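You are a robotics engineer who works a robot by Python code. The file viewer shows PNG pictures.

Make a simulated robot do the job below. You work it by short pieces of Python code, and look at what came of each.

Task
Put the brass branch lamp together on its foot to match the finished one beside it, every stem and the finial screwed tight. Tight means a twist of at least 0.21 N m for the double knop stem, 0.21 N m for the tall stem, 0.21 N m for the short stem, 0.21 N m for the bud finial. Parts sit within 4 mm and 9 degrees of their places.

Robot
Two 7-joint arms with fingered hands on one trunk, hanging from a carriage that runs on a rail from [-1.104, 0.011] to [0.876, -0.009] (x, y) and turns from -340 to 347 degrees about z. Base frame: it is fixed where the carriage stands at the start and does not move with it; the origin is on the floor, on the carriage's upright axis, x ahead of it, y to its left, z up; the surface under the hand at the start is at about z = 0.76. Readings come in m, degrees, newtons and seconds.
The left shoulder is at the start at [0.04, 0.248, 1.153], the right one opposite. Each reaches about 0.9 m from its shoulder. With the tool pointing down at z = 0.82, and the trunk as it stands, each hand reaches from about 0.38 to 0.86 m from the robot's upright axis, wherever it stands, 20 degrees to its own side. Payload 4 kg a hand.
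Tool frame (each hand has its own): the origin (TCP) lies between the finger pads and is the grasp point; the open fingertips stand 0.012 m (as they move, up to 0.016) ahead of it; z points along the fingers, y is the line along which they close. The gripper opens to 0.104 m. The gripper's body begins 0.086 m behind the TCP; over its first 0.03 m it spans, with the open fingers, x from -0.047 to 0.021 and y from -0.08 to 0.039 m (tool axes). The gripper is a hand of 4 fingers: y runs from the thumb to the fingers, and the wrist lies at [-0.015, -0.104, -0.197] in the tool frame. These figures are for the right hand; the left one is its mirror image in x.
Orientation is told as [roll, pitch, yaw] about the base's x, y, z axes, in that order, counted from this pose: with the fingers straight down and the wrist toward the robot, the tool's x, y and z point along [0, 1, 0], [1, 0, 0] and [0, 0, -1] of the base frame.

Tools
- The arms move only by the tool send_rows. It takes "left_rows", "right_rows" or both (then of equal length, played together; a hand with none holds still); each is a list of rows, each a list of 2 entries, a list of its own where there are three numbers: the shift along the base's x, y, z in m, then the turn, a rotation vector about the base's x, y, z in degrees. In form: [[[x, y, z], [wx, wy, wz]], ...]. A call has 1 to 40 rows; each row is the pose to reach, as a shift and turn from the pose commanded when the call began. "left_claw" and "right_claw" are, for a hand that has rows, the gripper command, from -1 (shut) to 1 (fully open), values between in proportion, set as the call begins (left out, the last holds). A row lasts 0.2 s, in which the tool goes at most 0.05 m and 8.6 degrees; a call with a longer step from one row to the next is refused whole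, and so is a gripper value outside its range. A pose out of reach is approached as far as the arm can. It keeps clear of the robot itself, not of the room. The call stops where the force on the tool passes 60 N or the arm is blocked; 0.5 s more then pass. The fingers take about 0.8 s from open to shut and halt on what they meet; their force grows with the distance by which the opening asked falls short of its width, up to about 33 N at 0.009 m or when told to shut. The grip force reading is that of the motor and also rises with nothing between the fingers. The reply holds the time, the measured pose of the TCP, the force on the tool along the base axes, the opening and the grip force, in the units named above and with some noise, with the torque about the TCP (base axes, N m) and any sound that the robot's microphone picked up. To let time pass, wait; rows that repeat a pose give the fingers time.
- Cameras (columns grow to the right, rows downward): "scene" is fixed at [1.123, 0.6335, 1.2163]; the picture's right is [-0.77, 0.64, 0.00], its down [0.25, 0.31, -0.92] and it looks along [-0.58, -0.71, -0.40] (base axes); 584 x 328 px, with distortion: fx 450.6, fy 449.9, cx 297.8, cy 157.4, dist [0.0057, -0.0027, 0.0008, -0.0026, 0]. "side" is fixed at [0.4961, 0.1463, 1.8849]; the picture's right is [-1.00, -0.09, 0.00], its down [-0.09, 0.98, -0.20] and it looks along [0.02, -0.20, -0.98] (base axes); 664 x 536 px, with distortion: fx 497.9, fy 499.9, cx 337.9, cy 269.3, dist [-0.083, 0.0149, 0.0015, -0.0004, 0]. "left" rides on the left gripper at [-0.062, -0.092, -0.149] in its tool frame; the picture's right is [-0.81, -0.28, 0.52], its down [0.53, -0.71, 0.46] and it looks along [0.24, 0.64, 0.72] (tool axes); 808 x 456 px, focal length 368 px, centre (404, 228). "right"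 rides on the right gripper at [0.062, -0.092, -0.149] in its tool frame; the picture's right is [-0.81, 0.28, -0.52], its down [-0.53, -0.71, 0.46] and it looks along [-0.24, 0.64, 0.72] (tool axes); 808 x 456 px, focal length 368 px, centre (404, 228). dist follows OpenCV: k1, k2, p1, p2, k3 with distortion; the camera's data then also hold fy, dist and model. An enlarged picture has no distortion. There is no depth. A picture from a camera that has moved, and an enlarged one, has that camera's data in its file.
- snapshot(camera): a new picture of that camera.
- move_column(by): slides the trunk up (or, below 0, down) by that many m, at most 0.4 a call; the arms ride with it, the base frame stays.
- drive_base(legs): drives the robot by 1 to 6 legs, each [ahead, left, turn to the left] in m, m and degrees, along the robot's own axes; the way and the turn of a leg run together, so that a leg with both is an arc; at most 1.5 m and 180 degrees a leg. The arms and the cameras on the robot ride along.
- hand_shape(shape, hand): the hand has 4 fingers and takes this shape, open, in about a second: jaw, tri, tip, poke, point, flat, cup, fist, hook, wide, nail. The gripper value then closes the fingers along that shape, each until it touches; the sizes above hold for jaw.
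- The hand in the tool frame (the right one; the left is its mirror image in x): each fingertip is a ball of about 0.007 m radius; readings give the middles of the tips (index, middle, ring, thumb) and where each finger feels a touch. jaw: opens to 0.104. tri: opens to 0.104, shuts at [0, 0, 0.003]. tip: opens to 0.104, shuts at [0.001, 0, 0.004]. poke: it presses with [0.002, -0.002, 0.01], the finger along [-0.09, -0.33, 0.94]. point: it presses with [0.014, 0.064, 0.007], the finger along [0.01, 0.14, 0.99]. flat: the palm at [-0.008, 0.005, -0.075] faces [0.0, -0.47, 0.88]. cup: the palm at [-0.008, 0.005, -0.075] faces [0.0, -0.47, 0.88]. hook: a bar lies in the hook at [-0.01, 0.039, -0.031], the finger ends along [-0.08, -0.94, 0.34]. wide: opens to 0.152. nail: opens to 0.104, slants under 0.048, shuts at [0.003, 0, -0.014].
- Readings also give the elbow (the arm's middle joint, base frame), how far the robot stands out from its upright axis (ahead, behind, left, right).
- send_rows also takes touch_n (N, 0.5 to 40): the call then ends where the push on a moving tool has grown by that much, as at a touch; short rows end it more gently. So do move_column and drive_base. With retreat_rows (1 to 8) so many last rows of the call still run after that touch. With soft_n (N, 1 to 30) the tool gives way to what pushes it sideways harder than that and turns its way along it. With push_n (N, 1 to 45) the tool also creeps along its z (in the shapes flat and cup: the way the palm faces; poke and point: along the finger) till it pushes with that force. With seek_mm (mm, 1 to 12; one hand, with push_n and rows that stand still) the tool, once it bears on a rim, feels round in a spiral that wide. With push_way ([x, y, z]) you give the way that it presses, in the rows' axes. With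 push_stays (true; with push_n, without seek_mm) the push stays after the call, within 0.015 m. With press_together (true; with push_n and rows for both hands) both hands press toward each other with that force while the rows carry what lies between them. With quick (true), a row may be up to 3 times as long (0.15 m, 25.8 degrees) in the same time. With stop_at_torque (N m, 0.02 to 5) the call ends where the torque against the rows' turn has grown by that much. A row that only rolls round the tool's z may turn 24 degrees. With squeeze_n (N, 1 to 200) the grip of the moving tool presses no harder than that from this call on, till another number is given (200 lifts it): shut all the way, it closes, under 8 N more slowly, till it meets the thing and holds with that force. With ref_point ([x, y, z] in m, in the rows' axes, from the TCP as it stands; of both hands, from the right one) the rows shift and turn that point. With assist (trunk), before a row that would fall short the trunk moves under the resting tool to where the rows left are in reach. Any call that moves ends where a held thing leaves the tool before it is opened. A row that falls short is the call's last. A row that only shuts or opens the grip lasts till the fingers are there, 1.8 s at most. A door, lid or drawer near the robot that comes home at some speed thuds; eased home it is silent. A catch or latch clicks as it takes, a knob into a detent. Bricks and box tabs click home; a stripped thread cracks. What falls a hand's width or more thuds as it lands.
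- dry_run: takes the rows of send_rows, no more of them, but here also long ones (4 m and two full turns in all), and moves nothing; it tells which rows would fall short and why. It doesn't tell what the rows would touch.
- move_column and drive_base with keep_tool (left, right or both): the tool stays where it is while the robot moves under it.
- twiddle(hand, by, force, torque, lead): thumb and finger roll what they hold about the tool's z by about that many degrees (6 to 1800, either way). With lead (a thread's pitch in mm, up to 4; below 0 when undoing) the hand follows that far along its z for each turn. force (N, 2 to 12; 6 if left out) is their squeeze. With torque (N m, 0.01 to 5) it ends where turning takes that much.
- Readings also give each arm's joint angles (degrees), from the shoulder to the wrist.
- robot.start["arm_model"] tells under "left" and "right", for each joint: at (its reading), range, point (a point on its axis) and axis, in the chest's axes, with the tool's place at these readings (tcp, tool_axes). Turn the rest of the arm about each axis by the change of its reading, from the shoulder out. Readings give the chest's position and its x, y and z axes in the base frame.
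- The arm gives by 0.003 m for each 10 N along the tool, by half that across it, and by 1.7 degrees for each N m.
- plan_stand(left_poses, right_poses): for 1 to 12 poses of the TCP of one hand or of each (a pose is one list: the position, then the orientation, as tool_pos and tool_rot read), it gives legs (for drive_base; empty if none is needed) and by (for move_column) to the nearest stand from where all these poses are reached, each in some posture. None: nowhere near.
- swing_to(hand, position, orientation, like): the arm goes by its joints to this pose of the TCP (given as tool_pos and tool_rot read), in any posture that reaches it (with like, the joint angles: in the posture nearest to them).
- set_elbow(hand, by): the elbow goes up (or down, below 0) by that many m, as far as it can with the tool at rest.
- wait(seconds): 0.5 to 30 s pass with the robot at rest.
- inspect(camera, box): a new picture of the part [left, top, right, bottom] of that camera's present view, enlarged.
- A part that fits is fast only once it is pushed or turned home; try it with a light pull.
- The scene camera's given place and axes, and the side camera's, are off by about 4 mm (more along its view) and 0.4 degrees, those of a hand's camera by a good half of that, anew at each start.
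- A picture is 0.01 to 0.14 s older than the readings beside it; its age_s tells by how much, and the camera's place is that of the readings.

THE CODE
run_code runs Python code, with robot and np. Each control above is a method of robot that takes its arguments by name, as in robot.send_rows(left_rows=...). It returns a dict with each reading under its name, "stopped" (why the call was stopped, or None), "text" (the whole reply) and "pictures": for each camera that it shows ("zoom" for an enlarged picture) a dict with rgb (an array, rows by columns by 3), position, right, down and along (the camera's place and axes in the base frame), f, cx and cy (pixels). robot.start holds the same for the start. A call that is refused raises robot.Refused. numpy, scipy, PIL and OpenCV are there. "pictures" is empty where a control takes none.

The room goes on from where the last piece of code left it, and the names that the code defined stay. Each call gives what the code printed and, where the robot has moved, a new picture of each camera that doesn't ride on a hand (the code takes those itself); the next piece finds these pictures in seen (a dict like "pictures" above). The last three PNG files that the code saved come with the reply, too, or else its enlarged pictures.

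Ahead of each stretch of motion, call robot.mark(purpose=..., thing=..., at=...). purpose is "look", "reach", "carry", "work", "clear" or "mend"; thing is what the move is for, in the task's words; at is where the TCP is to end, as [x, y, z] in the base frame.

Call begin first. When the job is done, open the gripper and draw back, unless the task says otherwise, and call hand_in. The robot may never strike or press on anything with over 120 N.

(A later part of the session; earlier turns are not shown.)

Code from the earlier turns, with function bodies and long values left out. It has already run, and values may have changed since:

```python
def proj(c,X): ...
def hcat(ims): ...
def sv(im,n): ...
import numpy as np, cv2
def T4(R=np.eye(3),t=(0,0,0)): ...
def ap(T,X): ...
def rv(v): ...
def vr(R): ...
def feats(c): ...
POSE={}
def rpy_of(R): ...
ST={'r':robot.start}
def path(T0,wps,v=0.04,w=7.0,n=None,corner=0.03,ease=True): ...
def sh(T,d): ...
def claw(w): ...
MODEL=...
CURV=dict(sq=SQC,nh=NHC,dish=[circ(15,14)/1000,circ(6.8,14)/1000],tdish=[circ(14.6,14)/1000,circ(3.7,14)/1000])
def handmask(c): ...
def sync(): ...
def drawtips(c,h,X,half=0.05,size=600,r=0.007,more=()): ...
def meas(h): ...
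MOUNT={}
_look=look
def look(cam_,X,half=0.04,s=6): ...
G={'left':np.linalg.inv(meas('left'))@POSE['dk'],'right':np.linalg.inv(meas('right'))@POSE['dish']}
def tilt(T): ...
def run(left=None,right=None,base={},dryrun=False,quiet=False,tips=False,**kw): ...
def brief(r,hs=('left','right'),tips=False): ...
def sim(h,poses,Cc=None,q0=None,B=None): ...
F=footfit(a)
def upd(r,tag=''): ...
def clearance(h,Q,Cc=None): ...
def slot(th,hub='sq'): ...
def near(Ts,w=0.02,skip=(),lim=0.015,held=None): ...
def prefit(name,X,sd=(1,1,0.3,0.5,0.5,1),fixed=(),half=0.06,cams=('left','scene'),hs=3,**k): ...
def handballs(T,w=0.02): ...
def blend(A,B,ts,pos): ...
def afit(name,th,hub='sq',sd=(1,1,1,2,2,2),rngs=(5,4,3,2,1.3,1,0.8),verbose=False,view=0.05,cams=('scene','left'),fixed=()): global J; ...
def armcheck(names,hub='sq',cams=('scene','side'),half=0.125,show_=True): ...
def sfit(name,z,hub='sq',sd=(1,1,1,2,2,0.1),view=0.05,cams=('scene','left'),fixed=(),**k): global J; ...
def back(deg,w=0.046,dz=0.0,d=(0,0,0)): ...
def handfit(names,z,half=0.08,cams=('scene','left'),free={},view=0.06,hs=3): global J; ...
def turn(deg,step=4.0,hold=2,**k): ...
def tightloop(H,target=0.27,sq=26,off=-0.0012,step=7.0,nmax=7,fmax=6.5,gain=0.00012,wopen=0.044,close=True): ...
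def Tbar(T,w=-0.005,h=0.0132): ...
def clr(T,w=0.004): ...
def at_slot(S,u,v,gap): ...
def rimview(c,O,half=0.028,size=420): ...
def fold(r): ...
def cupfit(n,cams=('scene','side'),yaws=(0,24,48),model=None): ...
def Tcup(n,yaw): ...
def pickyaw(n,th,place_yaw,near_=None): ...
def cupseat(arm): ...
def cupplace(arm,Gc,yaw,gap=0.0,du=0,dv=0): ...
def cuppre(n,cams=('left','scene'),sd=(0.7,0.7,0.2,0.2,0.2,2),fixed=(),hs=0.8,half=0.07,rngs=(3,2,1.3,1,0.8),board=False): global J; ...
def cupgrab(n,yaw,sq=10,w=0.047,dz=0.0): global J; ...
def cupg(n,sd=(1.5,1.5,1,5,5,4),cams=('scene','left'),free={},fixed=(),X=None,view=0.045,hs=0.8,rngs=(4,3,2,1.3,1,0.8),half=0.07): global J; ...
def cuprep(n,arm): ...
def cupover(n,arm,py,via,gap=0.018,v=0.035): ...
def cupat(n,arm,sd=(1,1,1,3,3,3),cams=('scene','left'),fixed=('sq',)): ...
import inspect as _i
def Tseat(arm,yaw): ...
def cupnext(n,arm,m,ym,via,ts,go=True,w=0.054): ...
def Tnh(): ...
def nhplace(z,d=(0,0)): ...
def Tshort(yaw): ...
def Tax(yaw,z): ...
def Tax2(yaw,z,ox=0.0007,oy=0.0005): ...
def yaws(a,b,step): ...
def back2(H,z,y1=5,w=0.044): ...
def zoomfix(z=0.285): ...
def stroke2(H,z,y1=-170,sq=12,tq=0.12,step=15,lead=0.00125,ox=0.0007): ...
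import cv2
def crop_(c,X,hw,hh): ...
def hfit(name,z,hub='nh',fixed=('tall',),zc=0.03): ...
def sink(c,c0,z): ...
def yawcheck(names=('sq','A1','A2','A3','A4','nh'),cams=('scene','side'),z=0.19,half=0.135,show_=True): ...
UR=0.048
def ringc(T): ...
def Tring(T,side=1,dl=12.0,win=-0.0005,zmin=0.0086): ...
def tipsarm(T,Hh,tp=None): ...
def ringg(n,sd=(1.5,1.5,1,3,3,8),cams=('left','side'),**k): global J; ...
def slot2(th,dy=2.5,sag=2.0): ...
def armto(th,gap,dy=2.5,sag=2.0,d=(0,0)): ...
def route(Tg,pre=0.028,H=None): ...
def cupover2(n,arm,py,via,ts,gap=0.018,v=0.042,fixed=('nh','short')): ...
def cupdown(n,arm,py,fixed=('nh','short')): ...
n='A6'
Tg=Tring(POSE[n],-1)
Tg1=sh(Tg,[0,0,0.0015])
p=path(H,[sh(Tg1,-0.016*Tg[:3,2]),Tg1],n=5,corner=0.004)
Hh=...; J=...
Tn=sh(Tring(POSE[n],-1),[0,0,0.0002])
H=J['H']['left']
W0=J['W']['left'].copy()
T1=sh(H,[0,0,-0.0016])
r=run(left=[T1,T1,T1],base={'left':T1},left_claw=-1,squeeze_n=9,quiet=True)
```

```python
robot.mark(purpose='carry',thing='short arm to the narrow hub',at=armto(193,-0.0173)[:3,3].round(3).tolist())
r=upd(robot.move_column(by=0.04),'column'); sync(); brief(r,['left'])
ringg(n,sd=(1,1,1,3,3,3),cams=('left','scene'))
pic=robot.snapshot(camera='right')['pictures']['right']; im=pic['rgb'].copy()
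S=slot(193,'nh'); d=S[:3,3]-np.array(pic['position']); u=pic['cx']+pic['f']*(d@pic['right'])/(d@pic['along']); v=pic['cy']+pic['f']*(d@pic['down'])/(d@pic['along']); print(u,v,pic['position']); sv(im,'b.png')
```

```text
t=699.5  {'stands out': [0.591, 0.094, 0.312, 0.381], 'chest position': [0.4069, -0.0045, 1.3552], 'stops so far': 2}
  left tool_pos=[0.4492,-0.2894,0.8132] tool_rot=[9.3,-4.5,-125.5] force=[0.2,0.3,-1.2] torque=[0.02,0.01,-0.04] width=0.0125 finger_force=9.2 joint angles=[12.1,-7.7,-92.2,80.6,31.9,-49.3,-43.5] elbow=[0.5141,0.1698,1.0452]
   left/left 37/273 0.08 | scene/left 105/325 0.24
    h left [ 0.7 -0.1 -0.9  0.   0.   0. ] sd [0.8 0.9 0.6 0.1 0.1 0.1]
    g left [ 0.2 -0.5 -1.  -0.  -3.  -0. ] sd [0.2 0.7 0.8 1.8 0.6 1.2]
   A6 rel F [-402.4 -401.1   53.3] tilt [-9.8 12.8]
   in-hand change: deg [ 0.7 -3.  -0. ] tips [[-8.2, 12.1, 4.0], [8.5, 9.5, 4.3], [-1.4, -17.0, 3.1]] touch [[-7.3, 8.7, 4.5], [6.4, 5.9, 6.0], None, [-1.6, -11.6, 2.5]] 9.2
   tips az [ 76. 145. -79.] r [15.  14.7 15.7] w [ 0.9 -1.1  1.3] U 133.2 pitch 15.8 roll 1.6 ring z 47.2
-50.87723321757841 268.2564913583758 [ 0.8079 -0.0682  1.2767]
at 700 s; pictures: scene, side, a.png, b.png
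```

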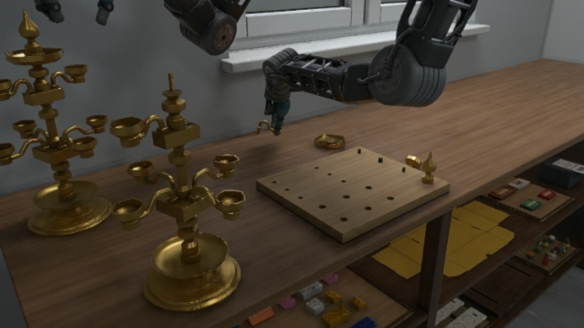

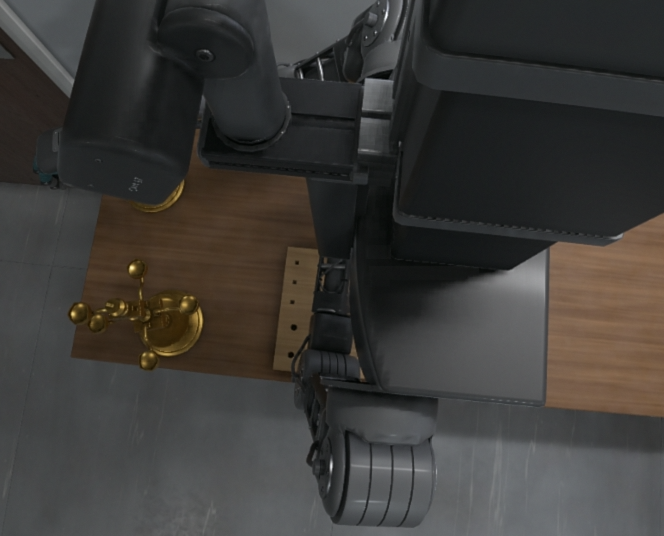

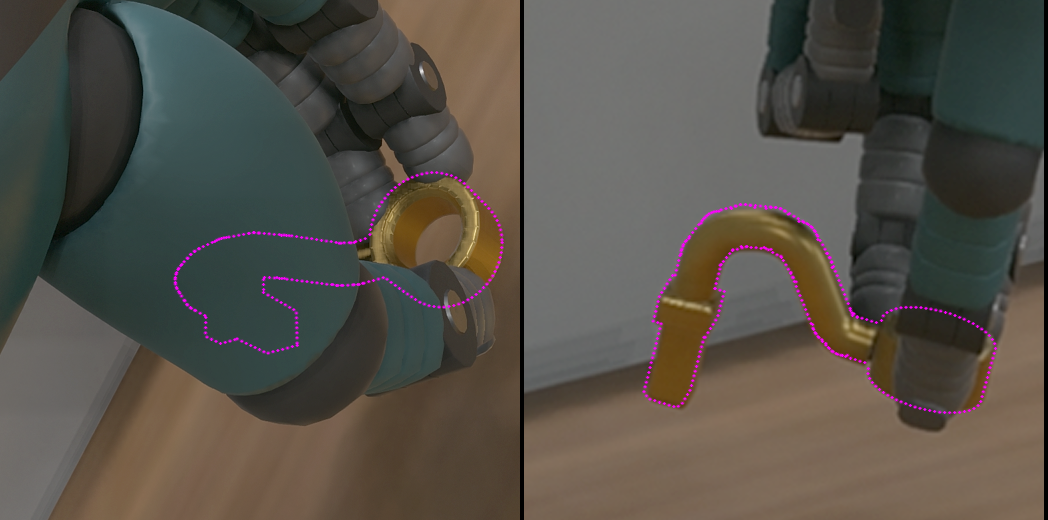

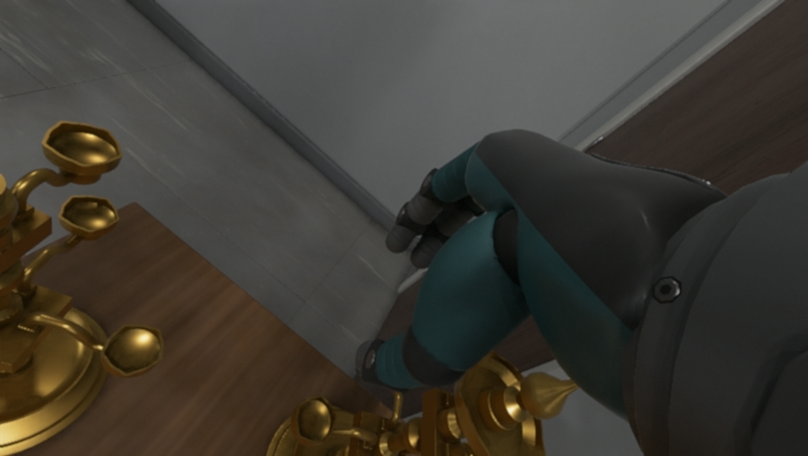

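```python
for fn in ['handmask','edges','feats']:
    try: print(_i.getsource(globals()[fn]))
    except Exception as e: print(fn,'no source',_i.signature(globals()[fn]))
c=look('scene',F+[-0.02,0,0.26],0.08); m=c['mask']; print(m.shape,m.dtype,m.mean()); sv(np.hstack([c['rgb'],np.dstack([m.astype(np.uint8)*255]*3)]),'a.png')
```

```text
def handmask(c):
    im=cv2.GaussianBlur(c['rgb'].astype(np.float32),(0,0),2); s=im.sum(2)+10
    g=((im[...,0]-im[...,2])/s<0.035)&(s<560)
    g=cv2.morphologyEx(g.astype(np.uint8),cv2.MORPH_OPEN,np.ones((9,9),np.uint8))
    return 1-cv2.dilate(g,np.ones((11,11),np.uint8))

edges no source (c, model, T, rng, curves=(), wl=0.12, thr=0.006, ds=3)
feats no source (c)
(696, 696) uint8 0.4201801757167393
at 700 s; pictures: a.png
```

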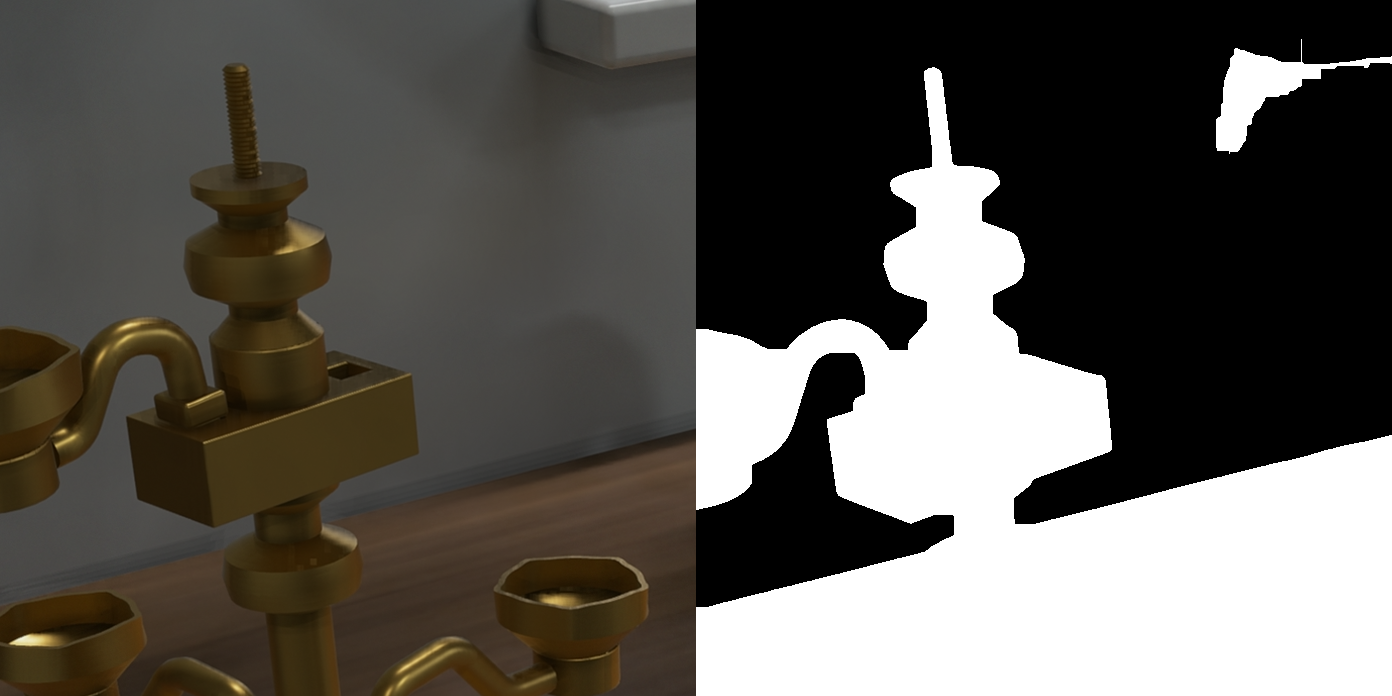

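```python
def look(cam_,X,half=0.04,s=6):
    c=_look(cam_,X,half,s)
    if cam_ in MOUNT:
        T=meas(cam_)@MOUNT[cam_]; c['pos']=T[:3,3]; c['R']=T[:3,:3].T
    feats(c); m=handmask(c)
    if cam_ in ('scene',):
        reg=np.zeros_like(m); Xb,Rb,_=handballs(meas('left'),ST['r']['left_width']+0.004); uv=proj(c,Xb); dd=(Xb-c['pos'])@c['R'][2]
        for (u,v),r_,d_ in zip(uv,Rb,dd): cv2.circle(reg,(int(u),int(v)),int((r_+0.003)*c['f']/d_),1,-1)
        m=np.where(reg>0,m,1).astype(np.uint8)
    c['mask']=m; return c
ringg(n,sd=(1,1,1,2,2,2),cams=('left','scene'))
H=J['H']['left']; Tpre=armto(193,0.016,sag=4,d=(0.004,0)); print(np.round(Tpre[:3,3],3),np.round(rpy_of(Tpre[:3,:3]),1))
wp=[sh(H,[0,0,0.012])]+blend(H,Tpre,[0.15,0.45,0.8],[[0.52,-0.22,0.88],[0.64,-0.10,0.96],[0.745,0.015,1.055]])+[sh(Tpre,[-0.015,-0.004,0.008]),Tpre]
p=path(H,wp,v=0.04,w=7,corner=0.018); print(len(p)); nr=near(p[1:],w=0.012,skip=(n,),held=(n,G['left']),lim=0.03); near([armto(193,-0.0173)],w=0.045,skip=(n,),lim=0.03); Q=sim('left',p); print(Q[:,3].max())
ok=run(left=p+[armto(193,-0.0173)],base={'left':H},dryrun=True); cl=clearance('left',Q[2:])
if ok and min([v_[0] for k,v_ in nr.items() if k not in('short','tall')]+[99])>8 and nr.get('short',[9])[0]>3 and min([v[0] for k,v in cl.items() if k not in('table','short','fin')]+[1])>0.02:
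    r=run(left=p,base={'left':H}); afit(n,193,'nh',sd=(1.5,1.5,1.5,3,5,2),fixed=('short',),verbose=True)
```

```text
left/left 36/274 0.05 | scene/left 265/324 0.23
    h left [ 0.1 -0.1 -0.8  0.   0.   0. ] sd [0.7 0.9 0.6 0.1 0.1 0.1]
    g left [-0.2 -0.4 -0.7  1.2 -0.4  0.9] sd [0.3 0.6 0.8 1.2 0.4 0.9]
   A6 rel F [-402.6 -401.1   52.6] tilt [-8.6 13.3]
   in-hand change: deg [-1.1 -0.6 -0.8] tips [[-8.2, 12.1, 4.0], [8.5, 9.5, 4.3], [-1.4, -17.0, 3.1]] touch [[-7.3, 8.7, 4.5], [6.4, 5.9, 6.0], None, [-1.6, -11.6, 2.5]] 9.2
   tips az [ 74. 145. -80.] r [14.7 14.5 16. ] w [ 1.1 -0.7  2.1] U 134.2 pitch 15.4 roll 3.0 ring z 46.9
[0.818 0.059 1.052] [ -1.3   0.6 -63.1]
19
  near {'tall': (np.float64(18.5), 'held', 17), 'short': (np.float64(5.2), 'held', 17), 'nh': (np.float64(16.1), 'held', 17)}
  near {'short': (np.float64(13.5), 'ring', 0), 'nh': (np.float64(20.6), 'middle', 0)}
  sim left [ 25.  37. -38. 126.  54. -79.  -5.] e 0.000 sw 46 min j2 -7 elb [0.59 0.42 1.12] {}
133.62198197350128
20 rows: every row is in reach
   left rows 19 err mm [1.  1.2 1.9] deg [-0.2 -0.1 -0.5]
t=703.8  {'left joints allow a turn': [190.0, -90.0], 'stands out': [0.591, 0.094, 0.506, 0.381], 'chest position': [0.4067, -0.0041, 1.3542], 'stops so far': 2}
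  left tool_pos=[0.8167,0.0599,1.0586] tool_rot=[-1.3,0.4,-63.6] force=[-0.5,0.0,-0.7] torque=[0.0,0.0,-0.02] width=0.0133 finger_force=8.5 joint angles=[25.7,36.6,-37.6,126.1,55.2,-79.7,-5.4] elbow=[0.5904,0.4207,1.1201]
   scene/left 147/328 0.15 | scene/nh 229/314 0.14 | scene/short 254/302 0.22 | left/left 36/285 0.09 | left/nh 92/347 0.05 | left/short 48/225 0.07
    h left [ 0.1 -0.8 -0.3  0.  -0.  -0. ] sd [0.6 0.2 0.8 0.1 0.1 0.1]
    g left [-0.7 -0.2 -1.1 -2.7 -2.3  0.9] sd [0.3 0.6 0.9 0.8 0.4 0.7]
    p nh [ 0.1 -0.1 -0.1  0.3  0.2 -0.3] sd [0.1 0.2 0.1 0.4 0.2 0.3]
   A6 rel F [-23.6  -4.5 287.5] tilt [-1.1 -2.8]
   in-hand change: deg [ 3.  -1.7 -1.2] tips [[-8.4, 12.7, 4.5], [8.5, 9.5, 4.3], [0.2, -16.3, 2.5]] touch [[-7.4, 8.4, 2.8], [6.8, 6.2, 3.9], None, [-0.7, -11.5, 3.3]] 8.5
   peg tip in slot frame [ 3.5 -1.5 16.1] rot [-2.5  1.8  3.3]
at 704 s; pictures: scene, side, a.png
```

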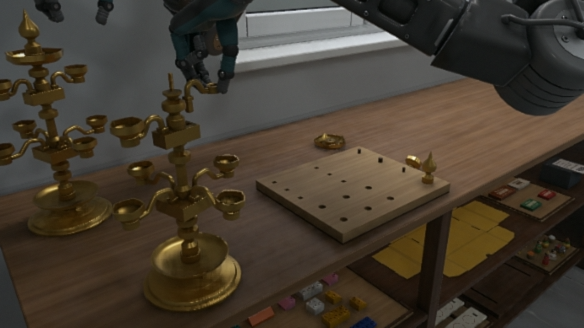

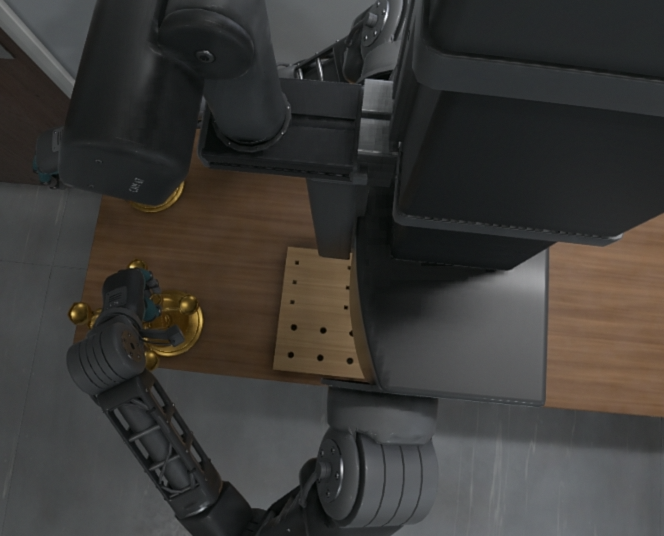

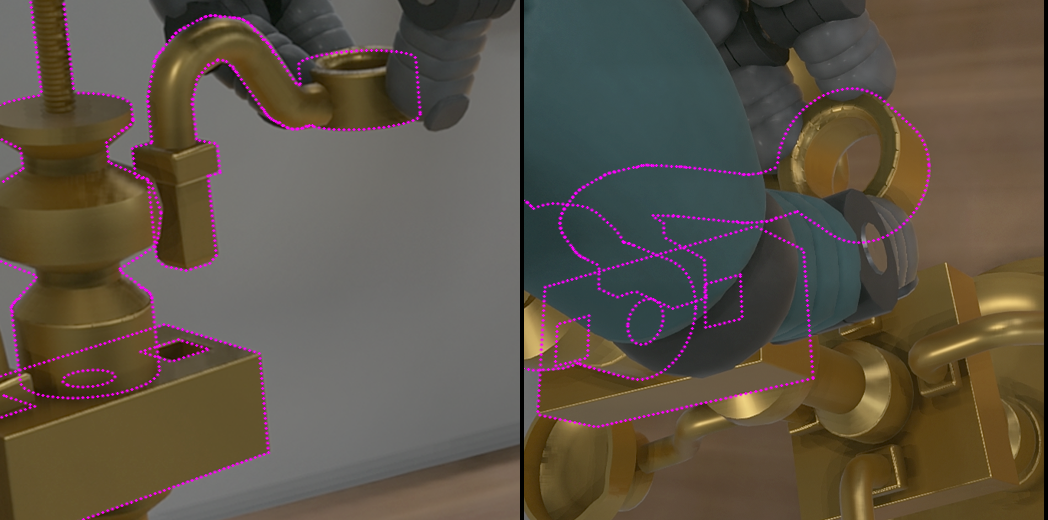

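```python
POSE['nh']=J['P']['nh']
afit(n,193,'nh',sd=(1,1,1,3,3,3),fixed=('short',),verbose=True)
c=J['C']['scene']; Xc=ap(J['W']['left'],[0.025,0,0.0]); im=drawtips(c,'left',Xc,0.038,size=800,more=[(MODEL[n],J['W']['left'],CURV.get(n,()))]); 
im2=drawtips(J['C']['left'],'left',ringc(J['W']['left']),0.025,size=800,more=[(MODEL[n],J['W']['left'],CURV.get(n,()))])
sv((255*(np.asarray(hcat([im,im2]))/255.)**0.7).astype(np.uint8),'a.png'); print(CURV.get(n))
```

```text
scene/left 145/328 0.14 | scene/nh 231/314 0.13 | scene/short 254/302 0.22 | left/left 36/286 0.07 | left/nh 90/347 0.06 | left/short 50/226 0.05
    h left [-0.1 -0.8 -0.   0.   0.  -0. ] sd [0.5 0.2 0.6 0.1 0.1 0.1]
    g left [-0.1  0.1 -0.3 -0.2  0.   0.1] sd [0.3 0.5 0.7 0.8 0.4 0.7]
    p nh [-0.   0.  -0.   0.2  0.1  0. ] sd [0.1 0.2 0.1 0.4 0.2 0.3]
   A6 rel F [-23.6  -4.4 287.5] tilt [-1.1 -3.1]
   in-hand change: deg [ 0.2  0.1 -0.1] tips [[-8.4, 12.7, 4.5], [8.5, 9.5, 4.3], [0.2, -16.3, 2.5]] touch [[-7.4, 8.4, 2.8], [6.8, 6.2, 3.9], None, [-0.7, -11.5, 3.3]] 8.5
   peg tip in slot frame [ 3.4 -1.6 16.1] rot [-2.7  1.8  3.4]
None
at 704 s; pictures: a.png
```

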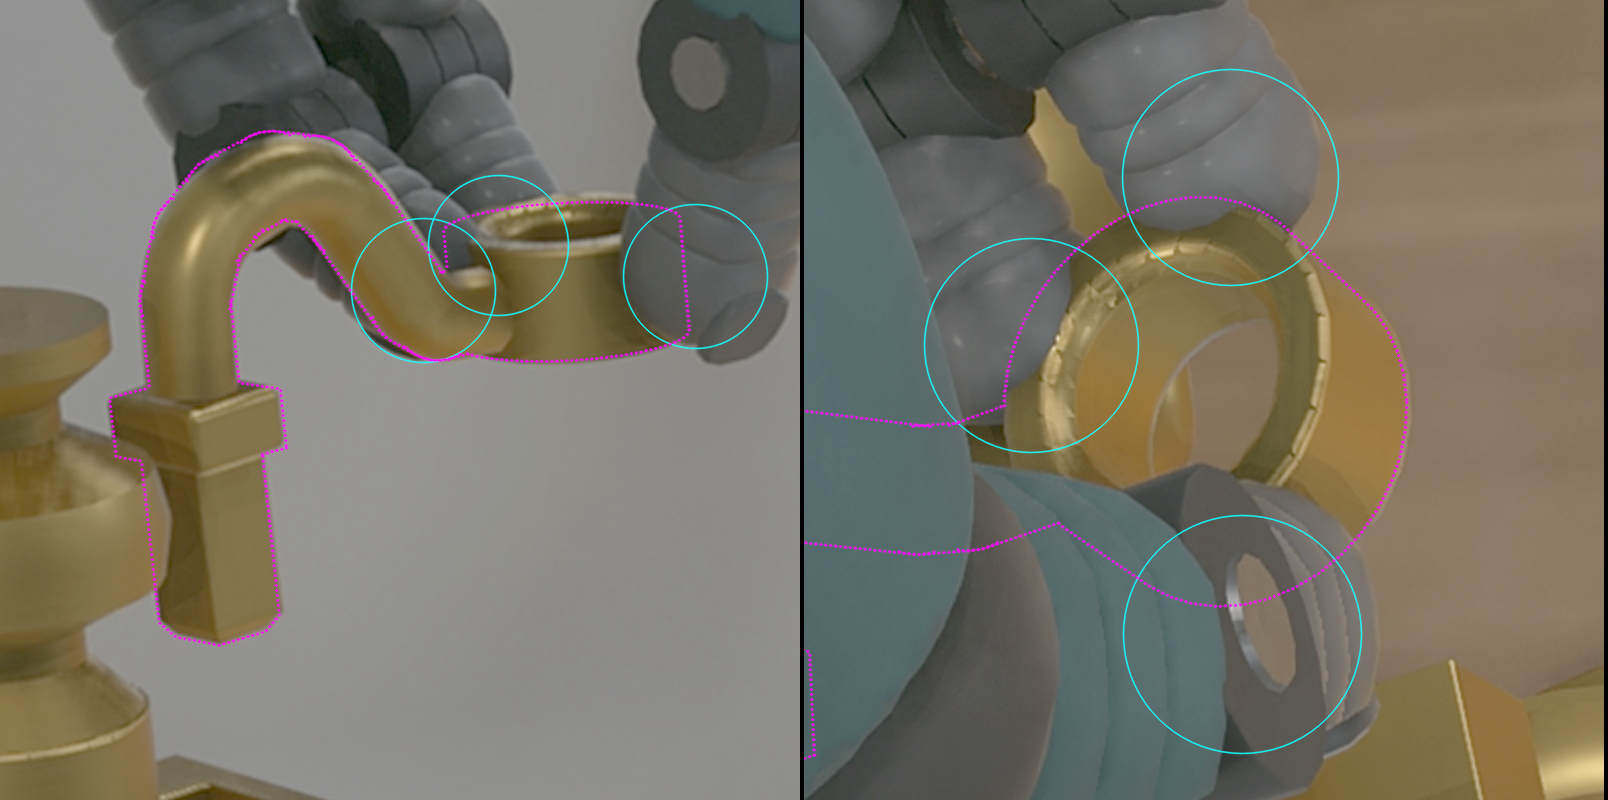

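```python
def circ(r_,w,a0=0,a1=360,n_=48): a=np.radians(np.linspace(a0,a1,n_)); return np.c_[UR+r_*np.cos(a),r_*np.sin(a),np.full(n_,w)]
print(type(CURV['nh']),[np.shape(x) for x in CURV['nh']])
W=J['W']['left']; cam=J['C']['left']; dcam=np.linalg.inv(W)[:3,:3]@(cam['pos']-ringc(W)); azc=np.degrees(np.arctan2(dcam[1],dcam[0])); print(azc, np.degrees(np.arctan2(np.hypot(*dcam[:2]),dcam[2])))
cv_=[circ(0.0083,0.01285),circ(0.007,0.00185,azc+180-50,azc+180+50),circ(0.0113,0.01285,azc-50,azc+50)]
im2=drawtips(cam,None,ringc(W),0.018,size=800,more=[(MODEL[n],W,cv_)])
im=drawtips(J['C']['scene'],None,ringc(W),0.018,size=800,more=[(MODEL[n],W,cv_[:1])])
sv((255*(np.asarray(hcat([im,im2]))/255.)**0.7).astype(np.uint8),'a.png')
```

```text
<class 'list'> [(40, 3), (4, 3), (4, 3)]
-51.6539842327433 35.047886500433044
at 704 s; pictures: a.png
```

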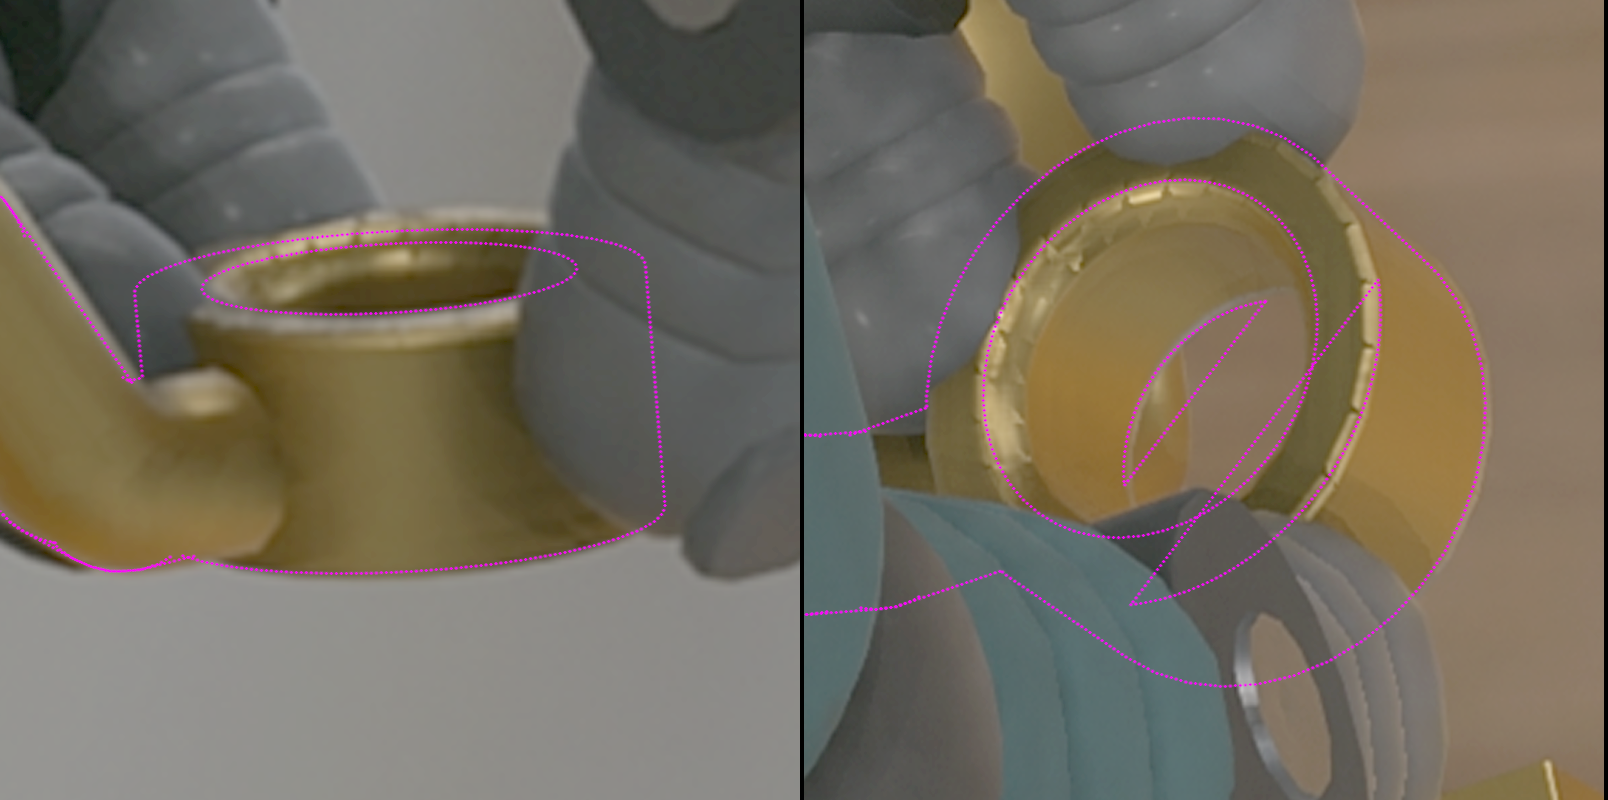

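```python
W=J['W']['left']; H=J['H']['left']; c0=ringc(W); R_=rv(-1.9*W[:3,0]*np.sign(W[0,0])*1.0)
W2=T4(R_,c0-R_@c0)@W; print(tilt(W),tilt(W2)); G['left']=np.linalg.inv(H)@W2
afit(n,193,'nh',sd=(1,1,1,0.5,1.5,1.5),fixed=('short',),verbose=True)
POSE['nh']=J['P']['nh']; H=J['H']['left']; T1=armto(193,0.005,sag=3.5,d=(0.002,0)); T2=armto(193,0.0018,sag=3.5,d=(0.0003,0))
print(np.round((T2-H)[:3,3]*1000,1),np.round(vr(T2[:3,:3]@H[:3,:3].T),1))
r=run(left=path(H,[T1,T2],n=5,corner=0.001),base={'left':H},touch_n=2.5,quiet=True); print(r['stopped'],r['left_force'])
afit(n,193,'nh',sd=(1,1,1,0.7,3,1.5),fixed=('short',),view=0.04)
```

```text
[-1.1 -3.1] [-1.6 -1.3]
Traceback (most recent call last):
  File "code71", line 7, in gfit
    J=heldfit(name,X,sd=sd,cams=cams,rngs=rngs,**k); G['left']=J['G']['left']
  File "code41", line 6, in heldfit
    cs={c:look(c,X,half,s={'scene':6,'side':6,'left':4,'right':6}[c]) for c in cams}
          ~~~~^^^^^^^^^^^^^^^^^^^^^^^^^^^^^^^^^^^^^^^^^^^^^^^^^^^^^^^
  File "code260", line 2, in look
    c=_look(cam_,X,half,s)
  File "code19", line 15, in look
    c=cam(p,d); uv=proj(c,X); z=(np.asarray(X)-c['pos'])@c['R'][2]; rr=half*c['f']/z; W,H=SZ[cam_]
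TypeError: 'dict' object is not callable
at 704 s; pictures: none, as the robot has not moved
```

```python
import linecache,gc,types
hits=[]
for k,v in linecache.cache.items():
    if k.startswith('code') and len(v)>2:
        src=''.join(v[2])
        if 'def cam(' in src:
            i=src.index('def cam('); hits.append((k,src[i:i+900]))
for k,s_ in hits: print('==',k); print(s_)
print([o for o in gc.get_objects() if isinstance(o,types.FunctionType) and o.__name__=='cam'])
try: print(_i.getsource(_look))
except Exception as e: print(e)
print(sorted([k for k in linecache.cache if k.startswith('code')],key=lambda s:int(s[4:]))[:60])
```

```text
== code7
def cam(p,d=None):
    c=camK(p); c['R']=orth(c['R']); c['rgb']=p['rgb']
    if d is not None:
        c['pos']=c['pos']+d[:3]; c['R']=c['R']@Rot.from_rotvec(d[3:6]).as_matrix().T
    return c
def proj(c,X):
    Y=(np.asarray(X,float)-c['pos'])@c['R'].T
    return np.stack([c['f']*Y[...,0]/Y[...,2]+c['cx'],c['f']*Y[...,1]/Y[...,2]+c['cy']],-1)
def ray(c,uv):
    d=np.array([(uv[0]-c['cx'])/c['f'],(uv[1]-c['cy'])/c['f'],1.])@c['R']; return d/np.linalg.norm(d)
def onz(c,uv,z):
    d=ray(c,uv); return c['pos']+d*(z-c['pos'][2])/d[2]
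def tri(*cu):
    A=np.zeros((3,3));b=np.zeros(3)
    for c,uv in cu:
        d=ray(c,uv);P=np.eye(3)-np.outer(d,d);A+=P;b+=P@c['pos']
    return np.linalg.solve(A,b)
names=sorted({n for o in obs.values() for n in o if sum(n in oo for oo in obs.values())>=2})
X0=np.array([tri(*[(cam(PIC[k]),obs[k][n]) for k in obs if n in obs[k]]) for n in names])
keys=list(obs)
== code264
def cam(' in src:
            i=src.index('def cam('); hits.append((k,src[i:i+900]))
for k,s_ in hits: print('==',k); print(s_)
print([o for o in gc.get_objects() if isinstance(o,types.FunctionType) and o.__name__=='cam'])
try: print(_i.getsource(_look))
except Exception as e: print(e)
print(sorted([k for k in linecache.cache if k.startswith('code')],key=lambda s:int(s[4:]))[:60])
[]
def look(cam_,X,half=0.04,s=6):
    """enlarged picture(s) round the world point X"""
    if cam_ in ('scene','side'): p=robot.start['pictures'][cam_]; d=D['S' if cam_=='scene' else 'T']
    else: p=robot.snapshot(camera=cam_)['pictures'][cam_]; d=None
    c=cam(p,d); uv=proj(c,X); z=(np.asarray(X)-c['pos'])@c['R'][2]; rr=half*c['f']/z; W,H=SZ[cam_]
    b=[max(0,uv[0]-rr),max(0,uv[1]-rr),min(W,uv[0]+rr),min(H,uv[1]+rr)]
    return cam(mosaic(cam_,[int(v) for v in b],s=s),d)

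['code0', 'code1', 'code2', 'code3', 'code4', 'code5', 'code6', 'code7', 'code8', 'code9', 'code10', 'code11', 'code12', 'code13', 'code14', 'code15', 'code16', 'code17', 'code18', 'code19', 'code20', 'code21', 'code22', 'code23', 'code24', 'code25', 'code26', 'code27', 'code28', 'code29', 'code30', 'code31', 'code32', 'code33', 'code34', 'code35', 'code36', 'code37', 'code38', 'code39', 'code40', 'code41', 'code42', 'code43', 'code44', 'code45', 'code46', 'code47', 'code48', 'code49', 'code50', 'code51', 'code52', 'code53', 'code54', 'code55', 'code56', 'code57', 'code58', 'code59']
at 704 s; pictures: none, as the robot has not moved
```

```python
exec(hits[0][1][:hits[0][1].index('def proj(')],globals())
afit(n,193,'nh',sd=(1,1,1,0.5,1.5,1.5),fixed=('short',),verbose=True)
POSE['nh']=J['P']['nh']; H=J['H']['left']; T1=armto(193,0.005,sag=3.5,d=(0.002,0)); T2=armto(193,0.0018,sag=3.5,d=(0.0003,0))
print(np.round((T2-H)[:3,3]*1000,1),np.round(vr(T2[:3,:3]@H[:3,:3].T),1))
r=run(left=path(H,[T1,T2],n=5,corner=0.001),base={'left':H},touch_n=2.5,quiet=True); print(r['stopped'],r['left_force'])
afit(n,193,'nh',sd=(1,1,1,0.7,3,1.5),fixed=('short',),view=0.04)
```

```text
scene/left 145/326 0.20 | scene/nh 233/314 0.13 | scene/short 255/302 0.22 | left/left 36/280 0.08 | left/nh 90/347 0.05 | left/short 52/226 0.05
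    h left [-0.1 -0.8  0.1  0.   0.   0. ] sd [0.5 0.2 0.6 0.1 0.1 0.1]
    g left [-0.1  0.1 -0.2 -0.2 -0.2 -0. ] sd [0.3 0.5 0.7 0.5 0.4 0.6]
    p nh [-0.   0.  -0.   0.2  0.1  0. ] sd [0.1 0.2 0.1 0.4 0.2 0.3]
   A6 rel F [-23.5  -4.7 287.4] tilt [-1.4 -1.5]
   in-hand change: deg [ 0.3 -0.1 -0. ] tips [[-8.4, 12.7, 4.5], [8.5, 9.5, 4.3], [0.2, -16.3, 2.5]] touch [[-7.4, 8.4, 2.8], [6.8, 6.2, 3.9], None, [-0.7, -11.5, 3.3]] 8.5
   peg tip in slot frame [ 3.5 -0.8 16. ] rot [-1.1  1.7  3.4]
[  2.1   0.9 -15.7] [-0.5 -2.  -0.9]
None [0.1, -0.4, -0.6]
   A6 rel F [-22.4  -4.2 270.9] tilt [-1.8 -0.9]
   in-hand change: deg [ 0.5 -1.3  0.4] tips [[-8.4, 12.7, 4.5], [8.5, 9.5, 4.3], [0.2, -16.3, 2.5]] touch [[-6.9, 7.6, 2.3], [7.0, 5.6, 4.9], None, [-0.3, -11.2, 2.8]] 9.0
   peg tip in slot frame [ 2.2 -0.8 -0.5] rot [-0.4  2.   2.6]
at 705 s; pictures: scene, side, a.png
```

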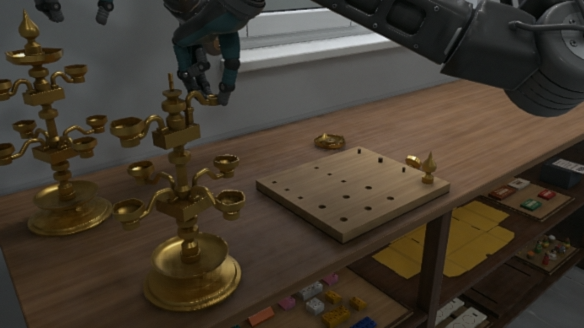

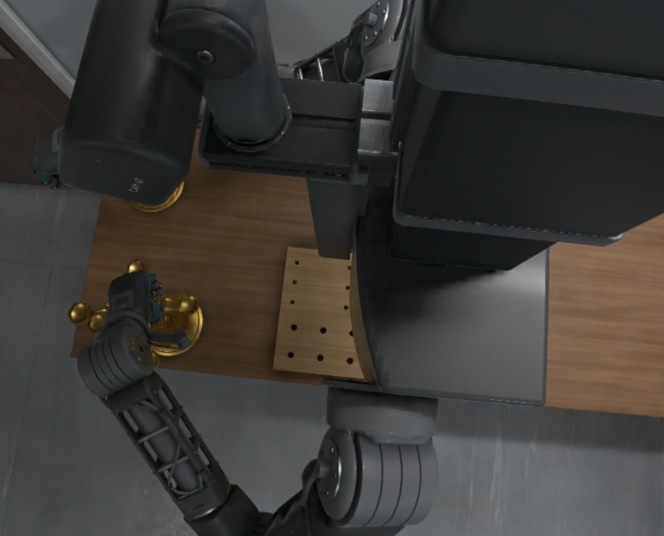

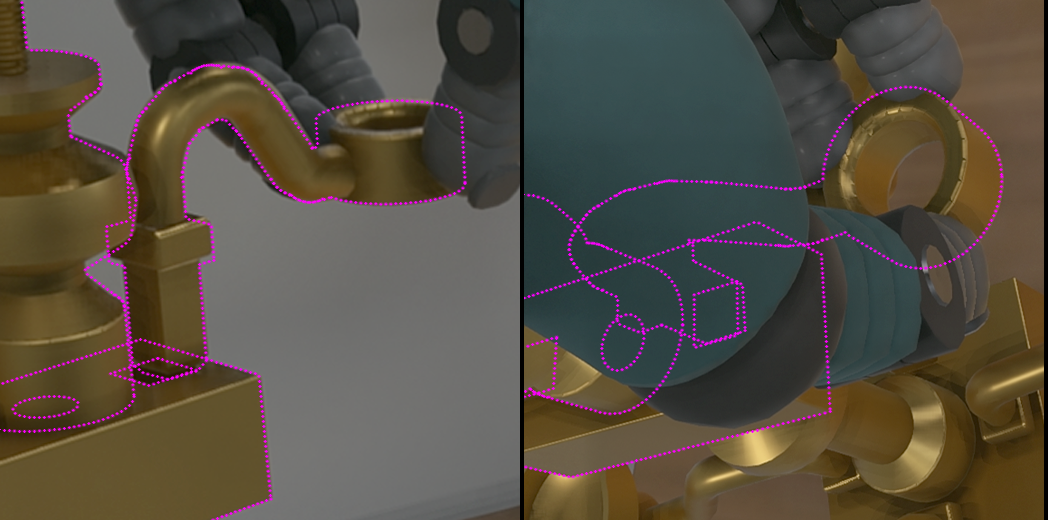

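```python
def pegview(th,half=0.014):
    S=slot(th,'nh'); c=J['C']['scene']; X=S[:3,3]+[0,0,0.004]
    a=drawtips(c,None,X,half,size=600,more=[]); b=drawtips(c,None,X,half,size=600,more=[(MODEL[n],J['W']['left'],()),(MODEL['nh'],J['P']['nh'],CURV['nh'])])
    sv(np.clip(255*(np.asarray(hcat([a,b]))/180.)**0.75,0,255).astype(np.uint8),'b.png')
POSE['nh']=J['P']['nh']; H=J['H']['left']; T1=armto(193,0.0008,sag=3.0,d=(0.001,-0.0003)); T2=armto(193,0.0,sag=3.0,d=(0.0003,0))
print(np.round((T2-H)[:3,3]*1000,1),np.round(vr(T2[:3,:3]@H[:3,:3].T),1))
r=run(left=[T1,T2,T2],base={'left':H},touch_n=2.5,quiet=True); print(r['stopped'],r['left_force'])
afit(n,193,'nh',sd=(1,1,1,0.7,3,1.5),fixed=('short',),view=0.04); pegview(193)
```

```text
[ 1.5 -0.2 -0.3] [-0.1 -1.1 -0.1]
None [0.8, 0.4, -0.6]
   A6 rel F [-21.   -5.1 271.3] tilt [-2.7 -0.9]
   in-hand change: deg [ 0.1 -0.3  0.2] tips [[-8.4, 12.7, 4.5], [8.5, 9.5, 4.3], [0.2, -16.3, 2.5]] touch [[-6.9, 8.1, 2.4], [7.2, 6.0, 4.8], None, [-1.2, -10.8, 2.9]] 9.0
   peg tip in slot frame [ 0.7  0.4 -0.1] rot [-0.2  2.9  2.2]
at 706 s; pictures: scene, side, a.png, b.png
```

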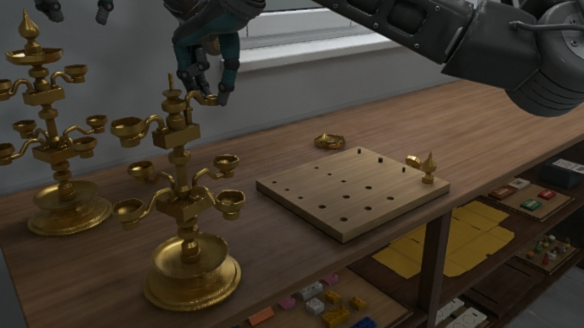

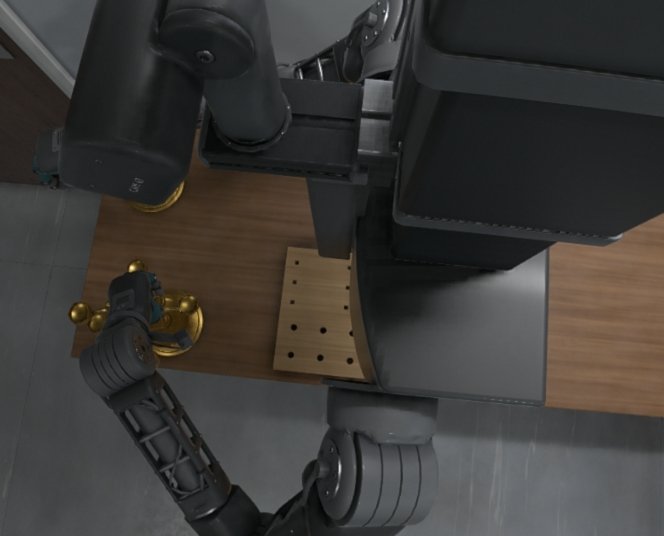

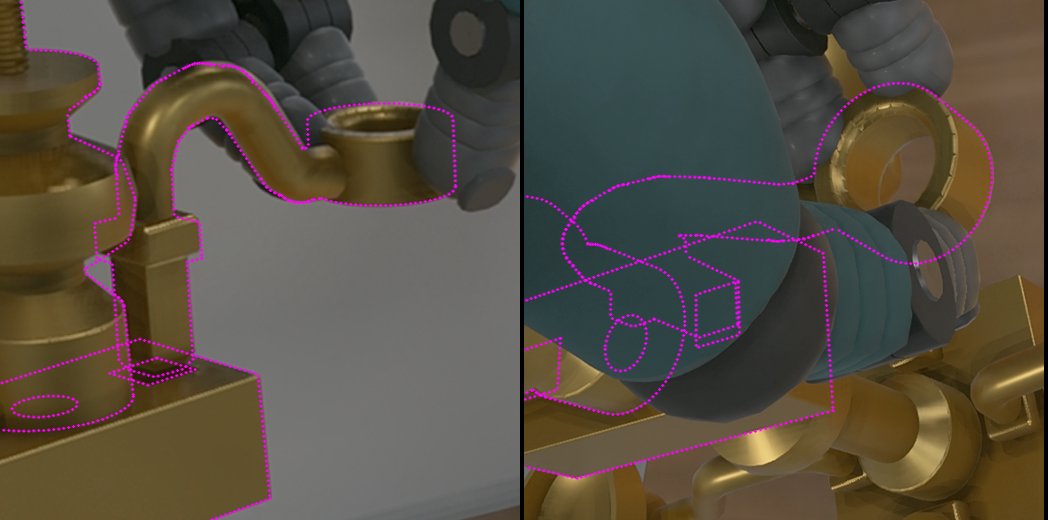

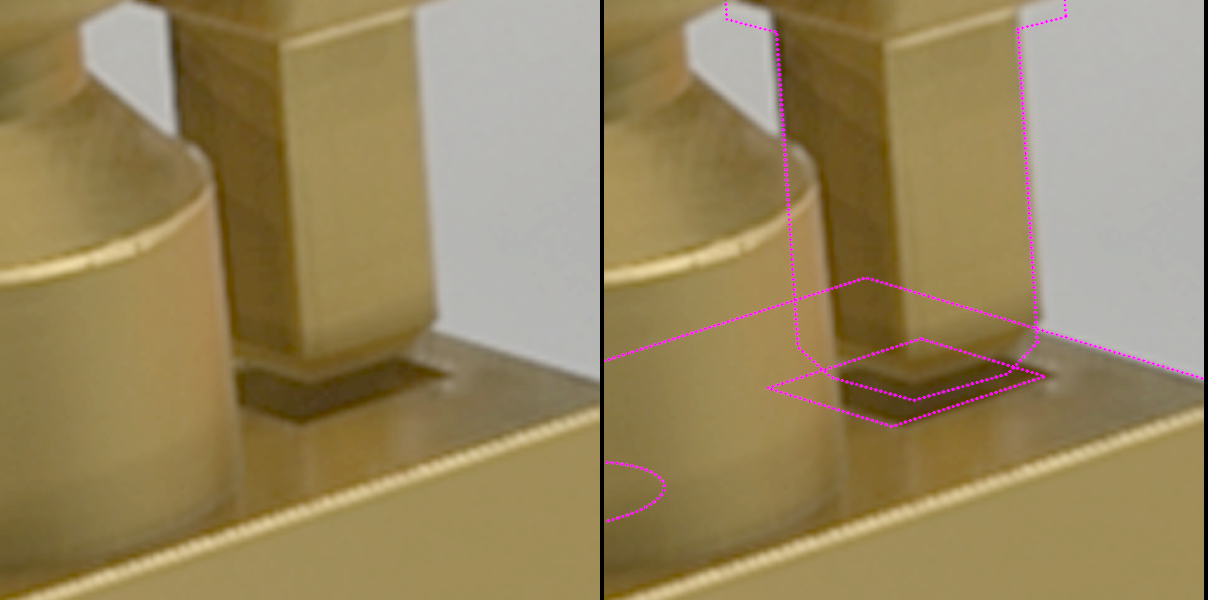

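```python
POSE['nh']=J['P']['nh']; H=J['H']['left']; T1=armto(193,-0.001,sag=2.8,d=(0.0003,0.0002)); T2=armto(193,-0.006,sag=2.5,d=(0.0003,0.0002))
print(np.round((T2-H)[:3,3]*1000,1),np.round(vr(T2[:3,:3]@H[:3,:3].T),1))
r=run(left=[T1]+path(T1,[T2],n=3,ease=False),base={'left':H},touch_n=2,quiet=True); print(r['stopped'],r['left_force'])
afit(n,193,'nh',sd=(1,1,1,0.7,3,1.5),fixed=('short',),view=0.04); pegview(193)
```

```text
[ 0.6  0.2 -5.6] [-0.3  0.3  0.3]
None [-0.1, -0.2, -0.7]
   A6 rel F [-20.1  -4.3 264.8] tilt [-3.5 -1. ]
   in-hand change: deg [-0.2  1.3 -0.7] tips [[-8.4, 12.7, 4.5], [8.6, 8.3, 2.8], [0.2, -16.3, 2.5]] touch [[-7.5, 7.6, 2.8], [7.1, 6.4, 5.2], None, [-0.5, -10.7, 3.6]] 8.9
   peg tip in slot frame [-0.5 -0.1 -6.5] rot [-0.   3.7  2.9]
at 708 s; pictures: scene, side, a.png, b.png
```

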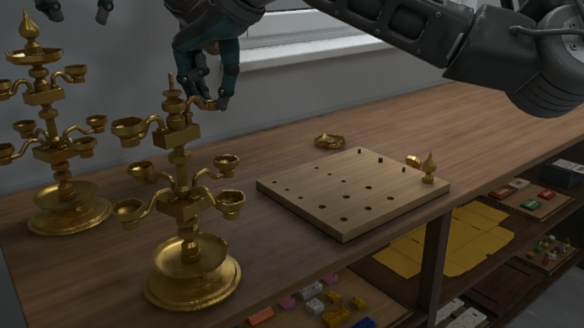

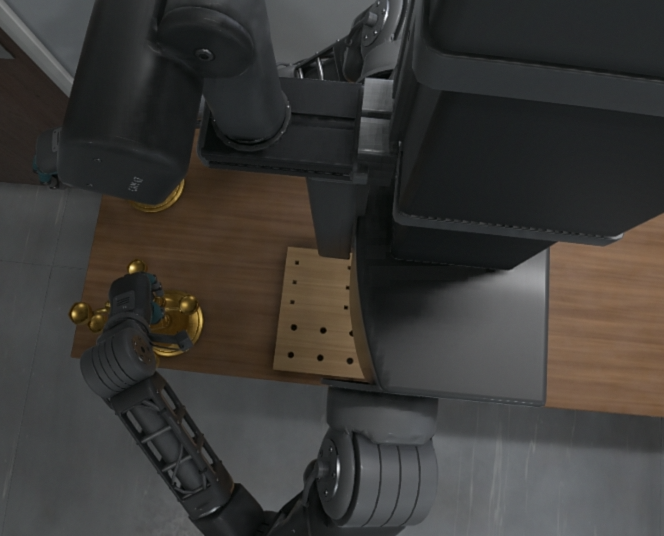

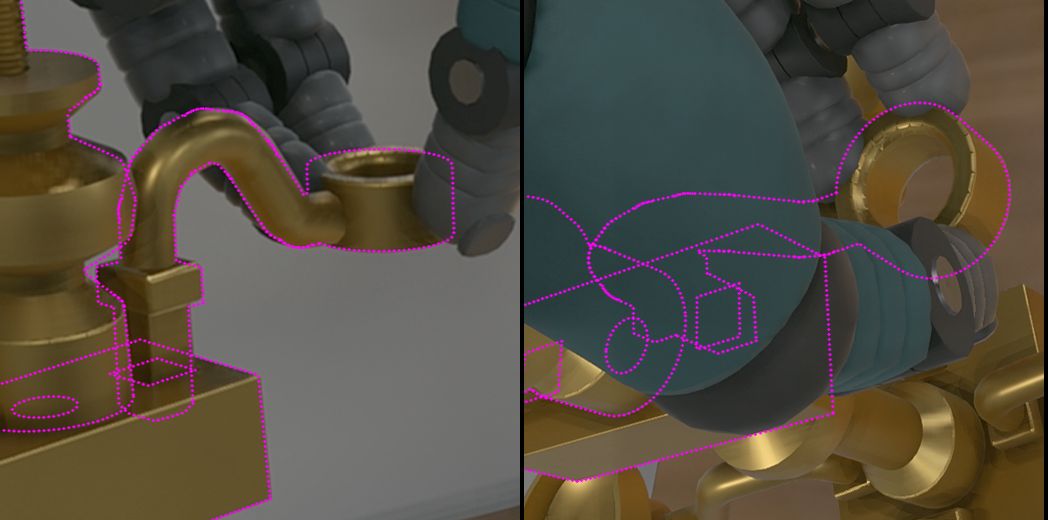

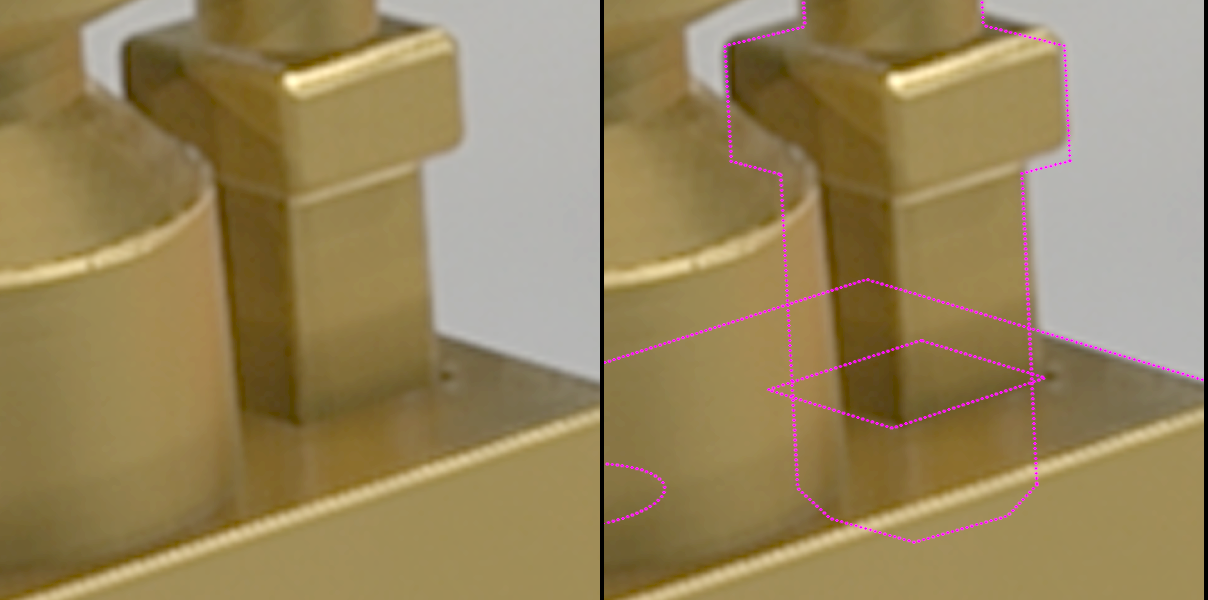

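```python
POSE['nh']=J['P']['nh']; H=J['H']['left']; T1=armto(193,-0.008,sag=2.5,d=(-0.0003,0)); T2=armto(193,-0.0182,sag=2.0,d=(-0.0003,0))
print(np.round((T2-H)[:3,3]*1000,1),np.round(vr(T2[:3,:3]@H[:3,:3].T),1))
r=run(left=[T1]+path(T1,[T2],n=4,ease=False),base={'left':H},touch_n=3,quiet=True); print(r['stopped'],r['left_force'])
afit(n,193,'nh',sd=(1,1,1,0.7,3,1.5),fixed=('short',),view=0.04); pegview(193)
```

```text
[  0.5   0.4 -10.3] [-0.4  1.6 -0.4]
None [-0.3, 0.6, -0.5]
   A6 rel F [-20.   -4.7 253.6] tilt [-1.2 -0.4]
   in-hand change: deg [ 0.  -0.8 -0.8] tips [[-8.4, 12.7, 4.5], [8.6, 8.3, 2.8], [-1.1, -17.1, 3.0]] touch [[-7.2, 7.8, 2.3], [6.4, 6.0, 6.3], None, [-1.4, -10.5, 2.5]] 9.0
   peg tip in slot frame [  0.2   0.5 -17.8] rot [-0.1  1.3  3.3]
at 710 s; pictures: scene, side, a.png, b.png
```

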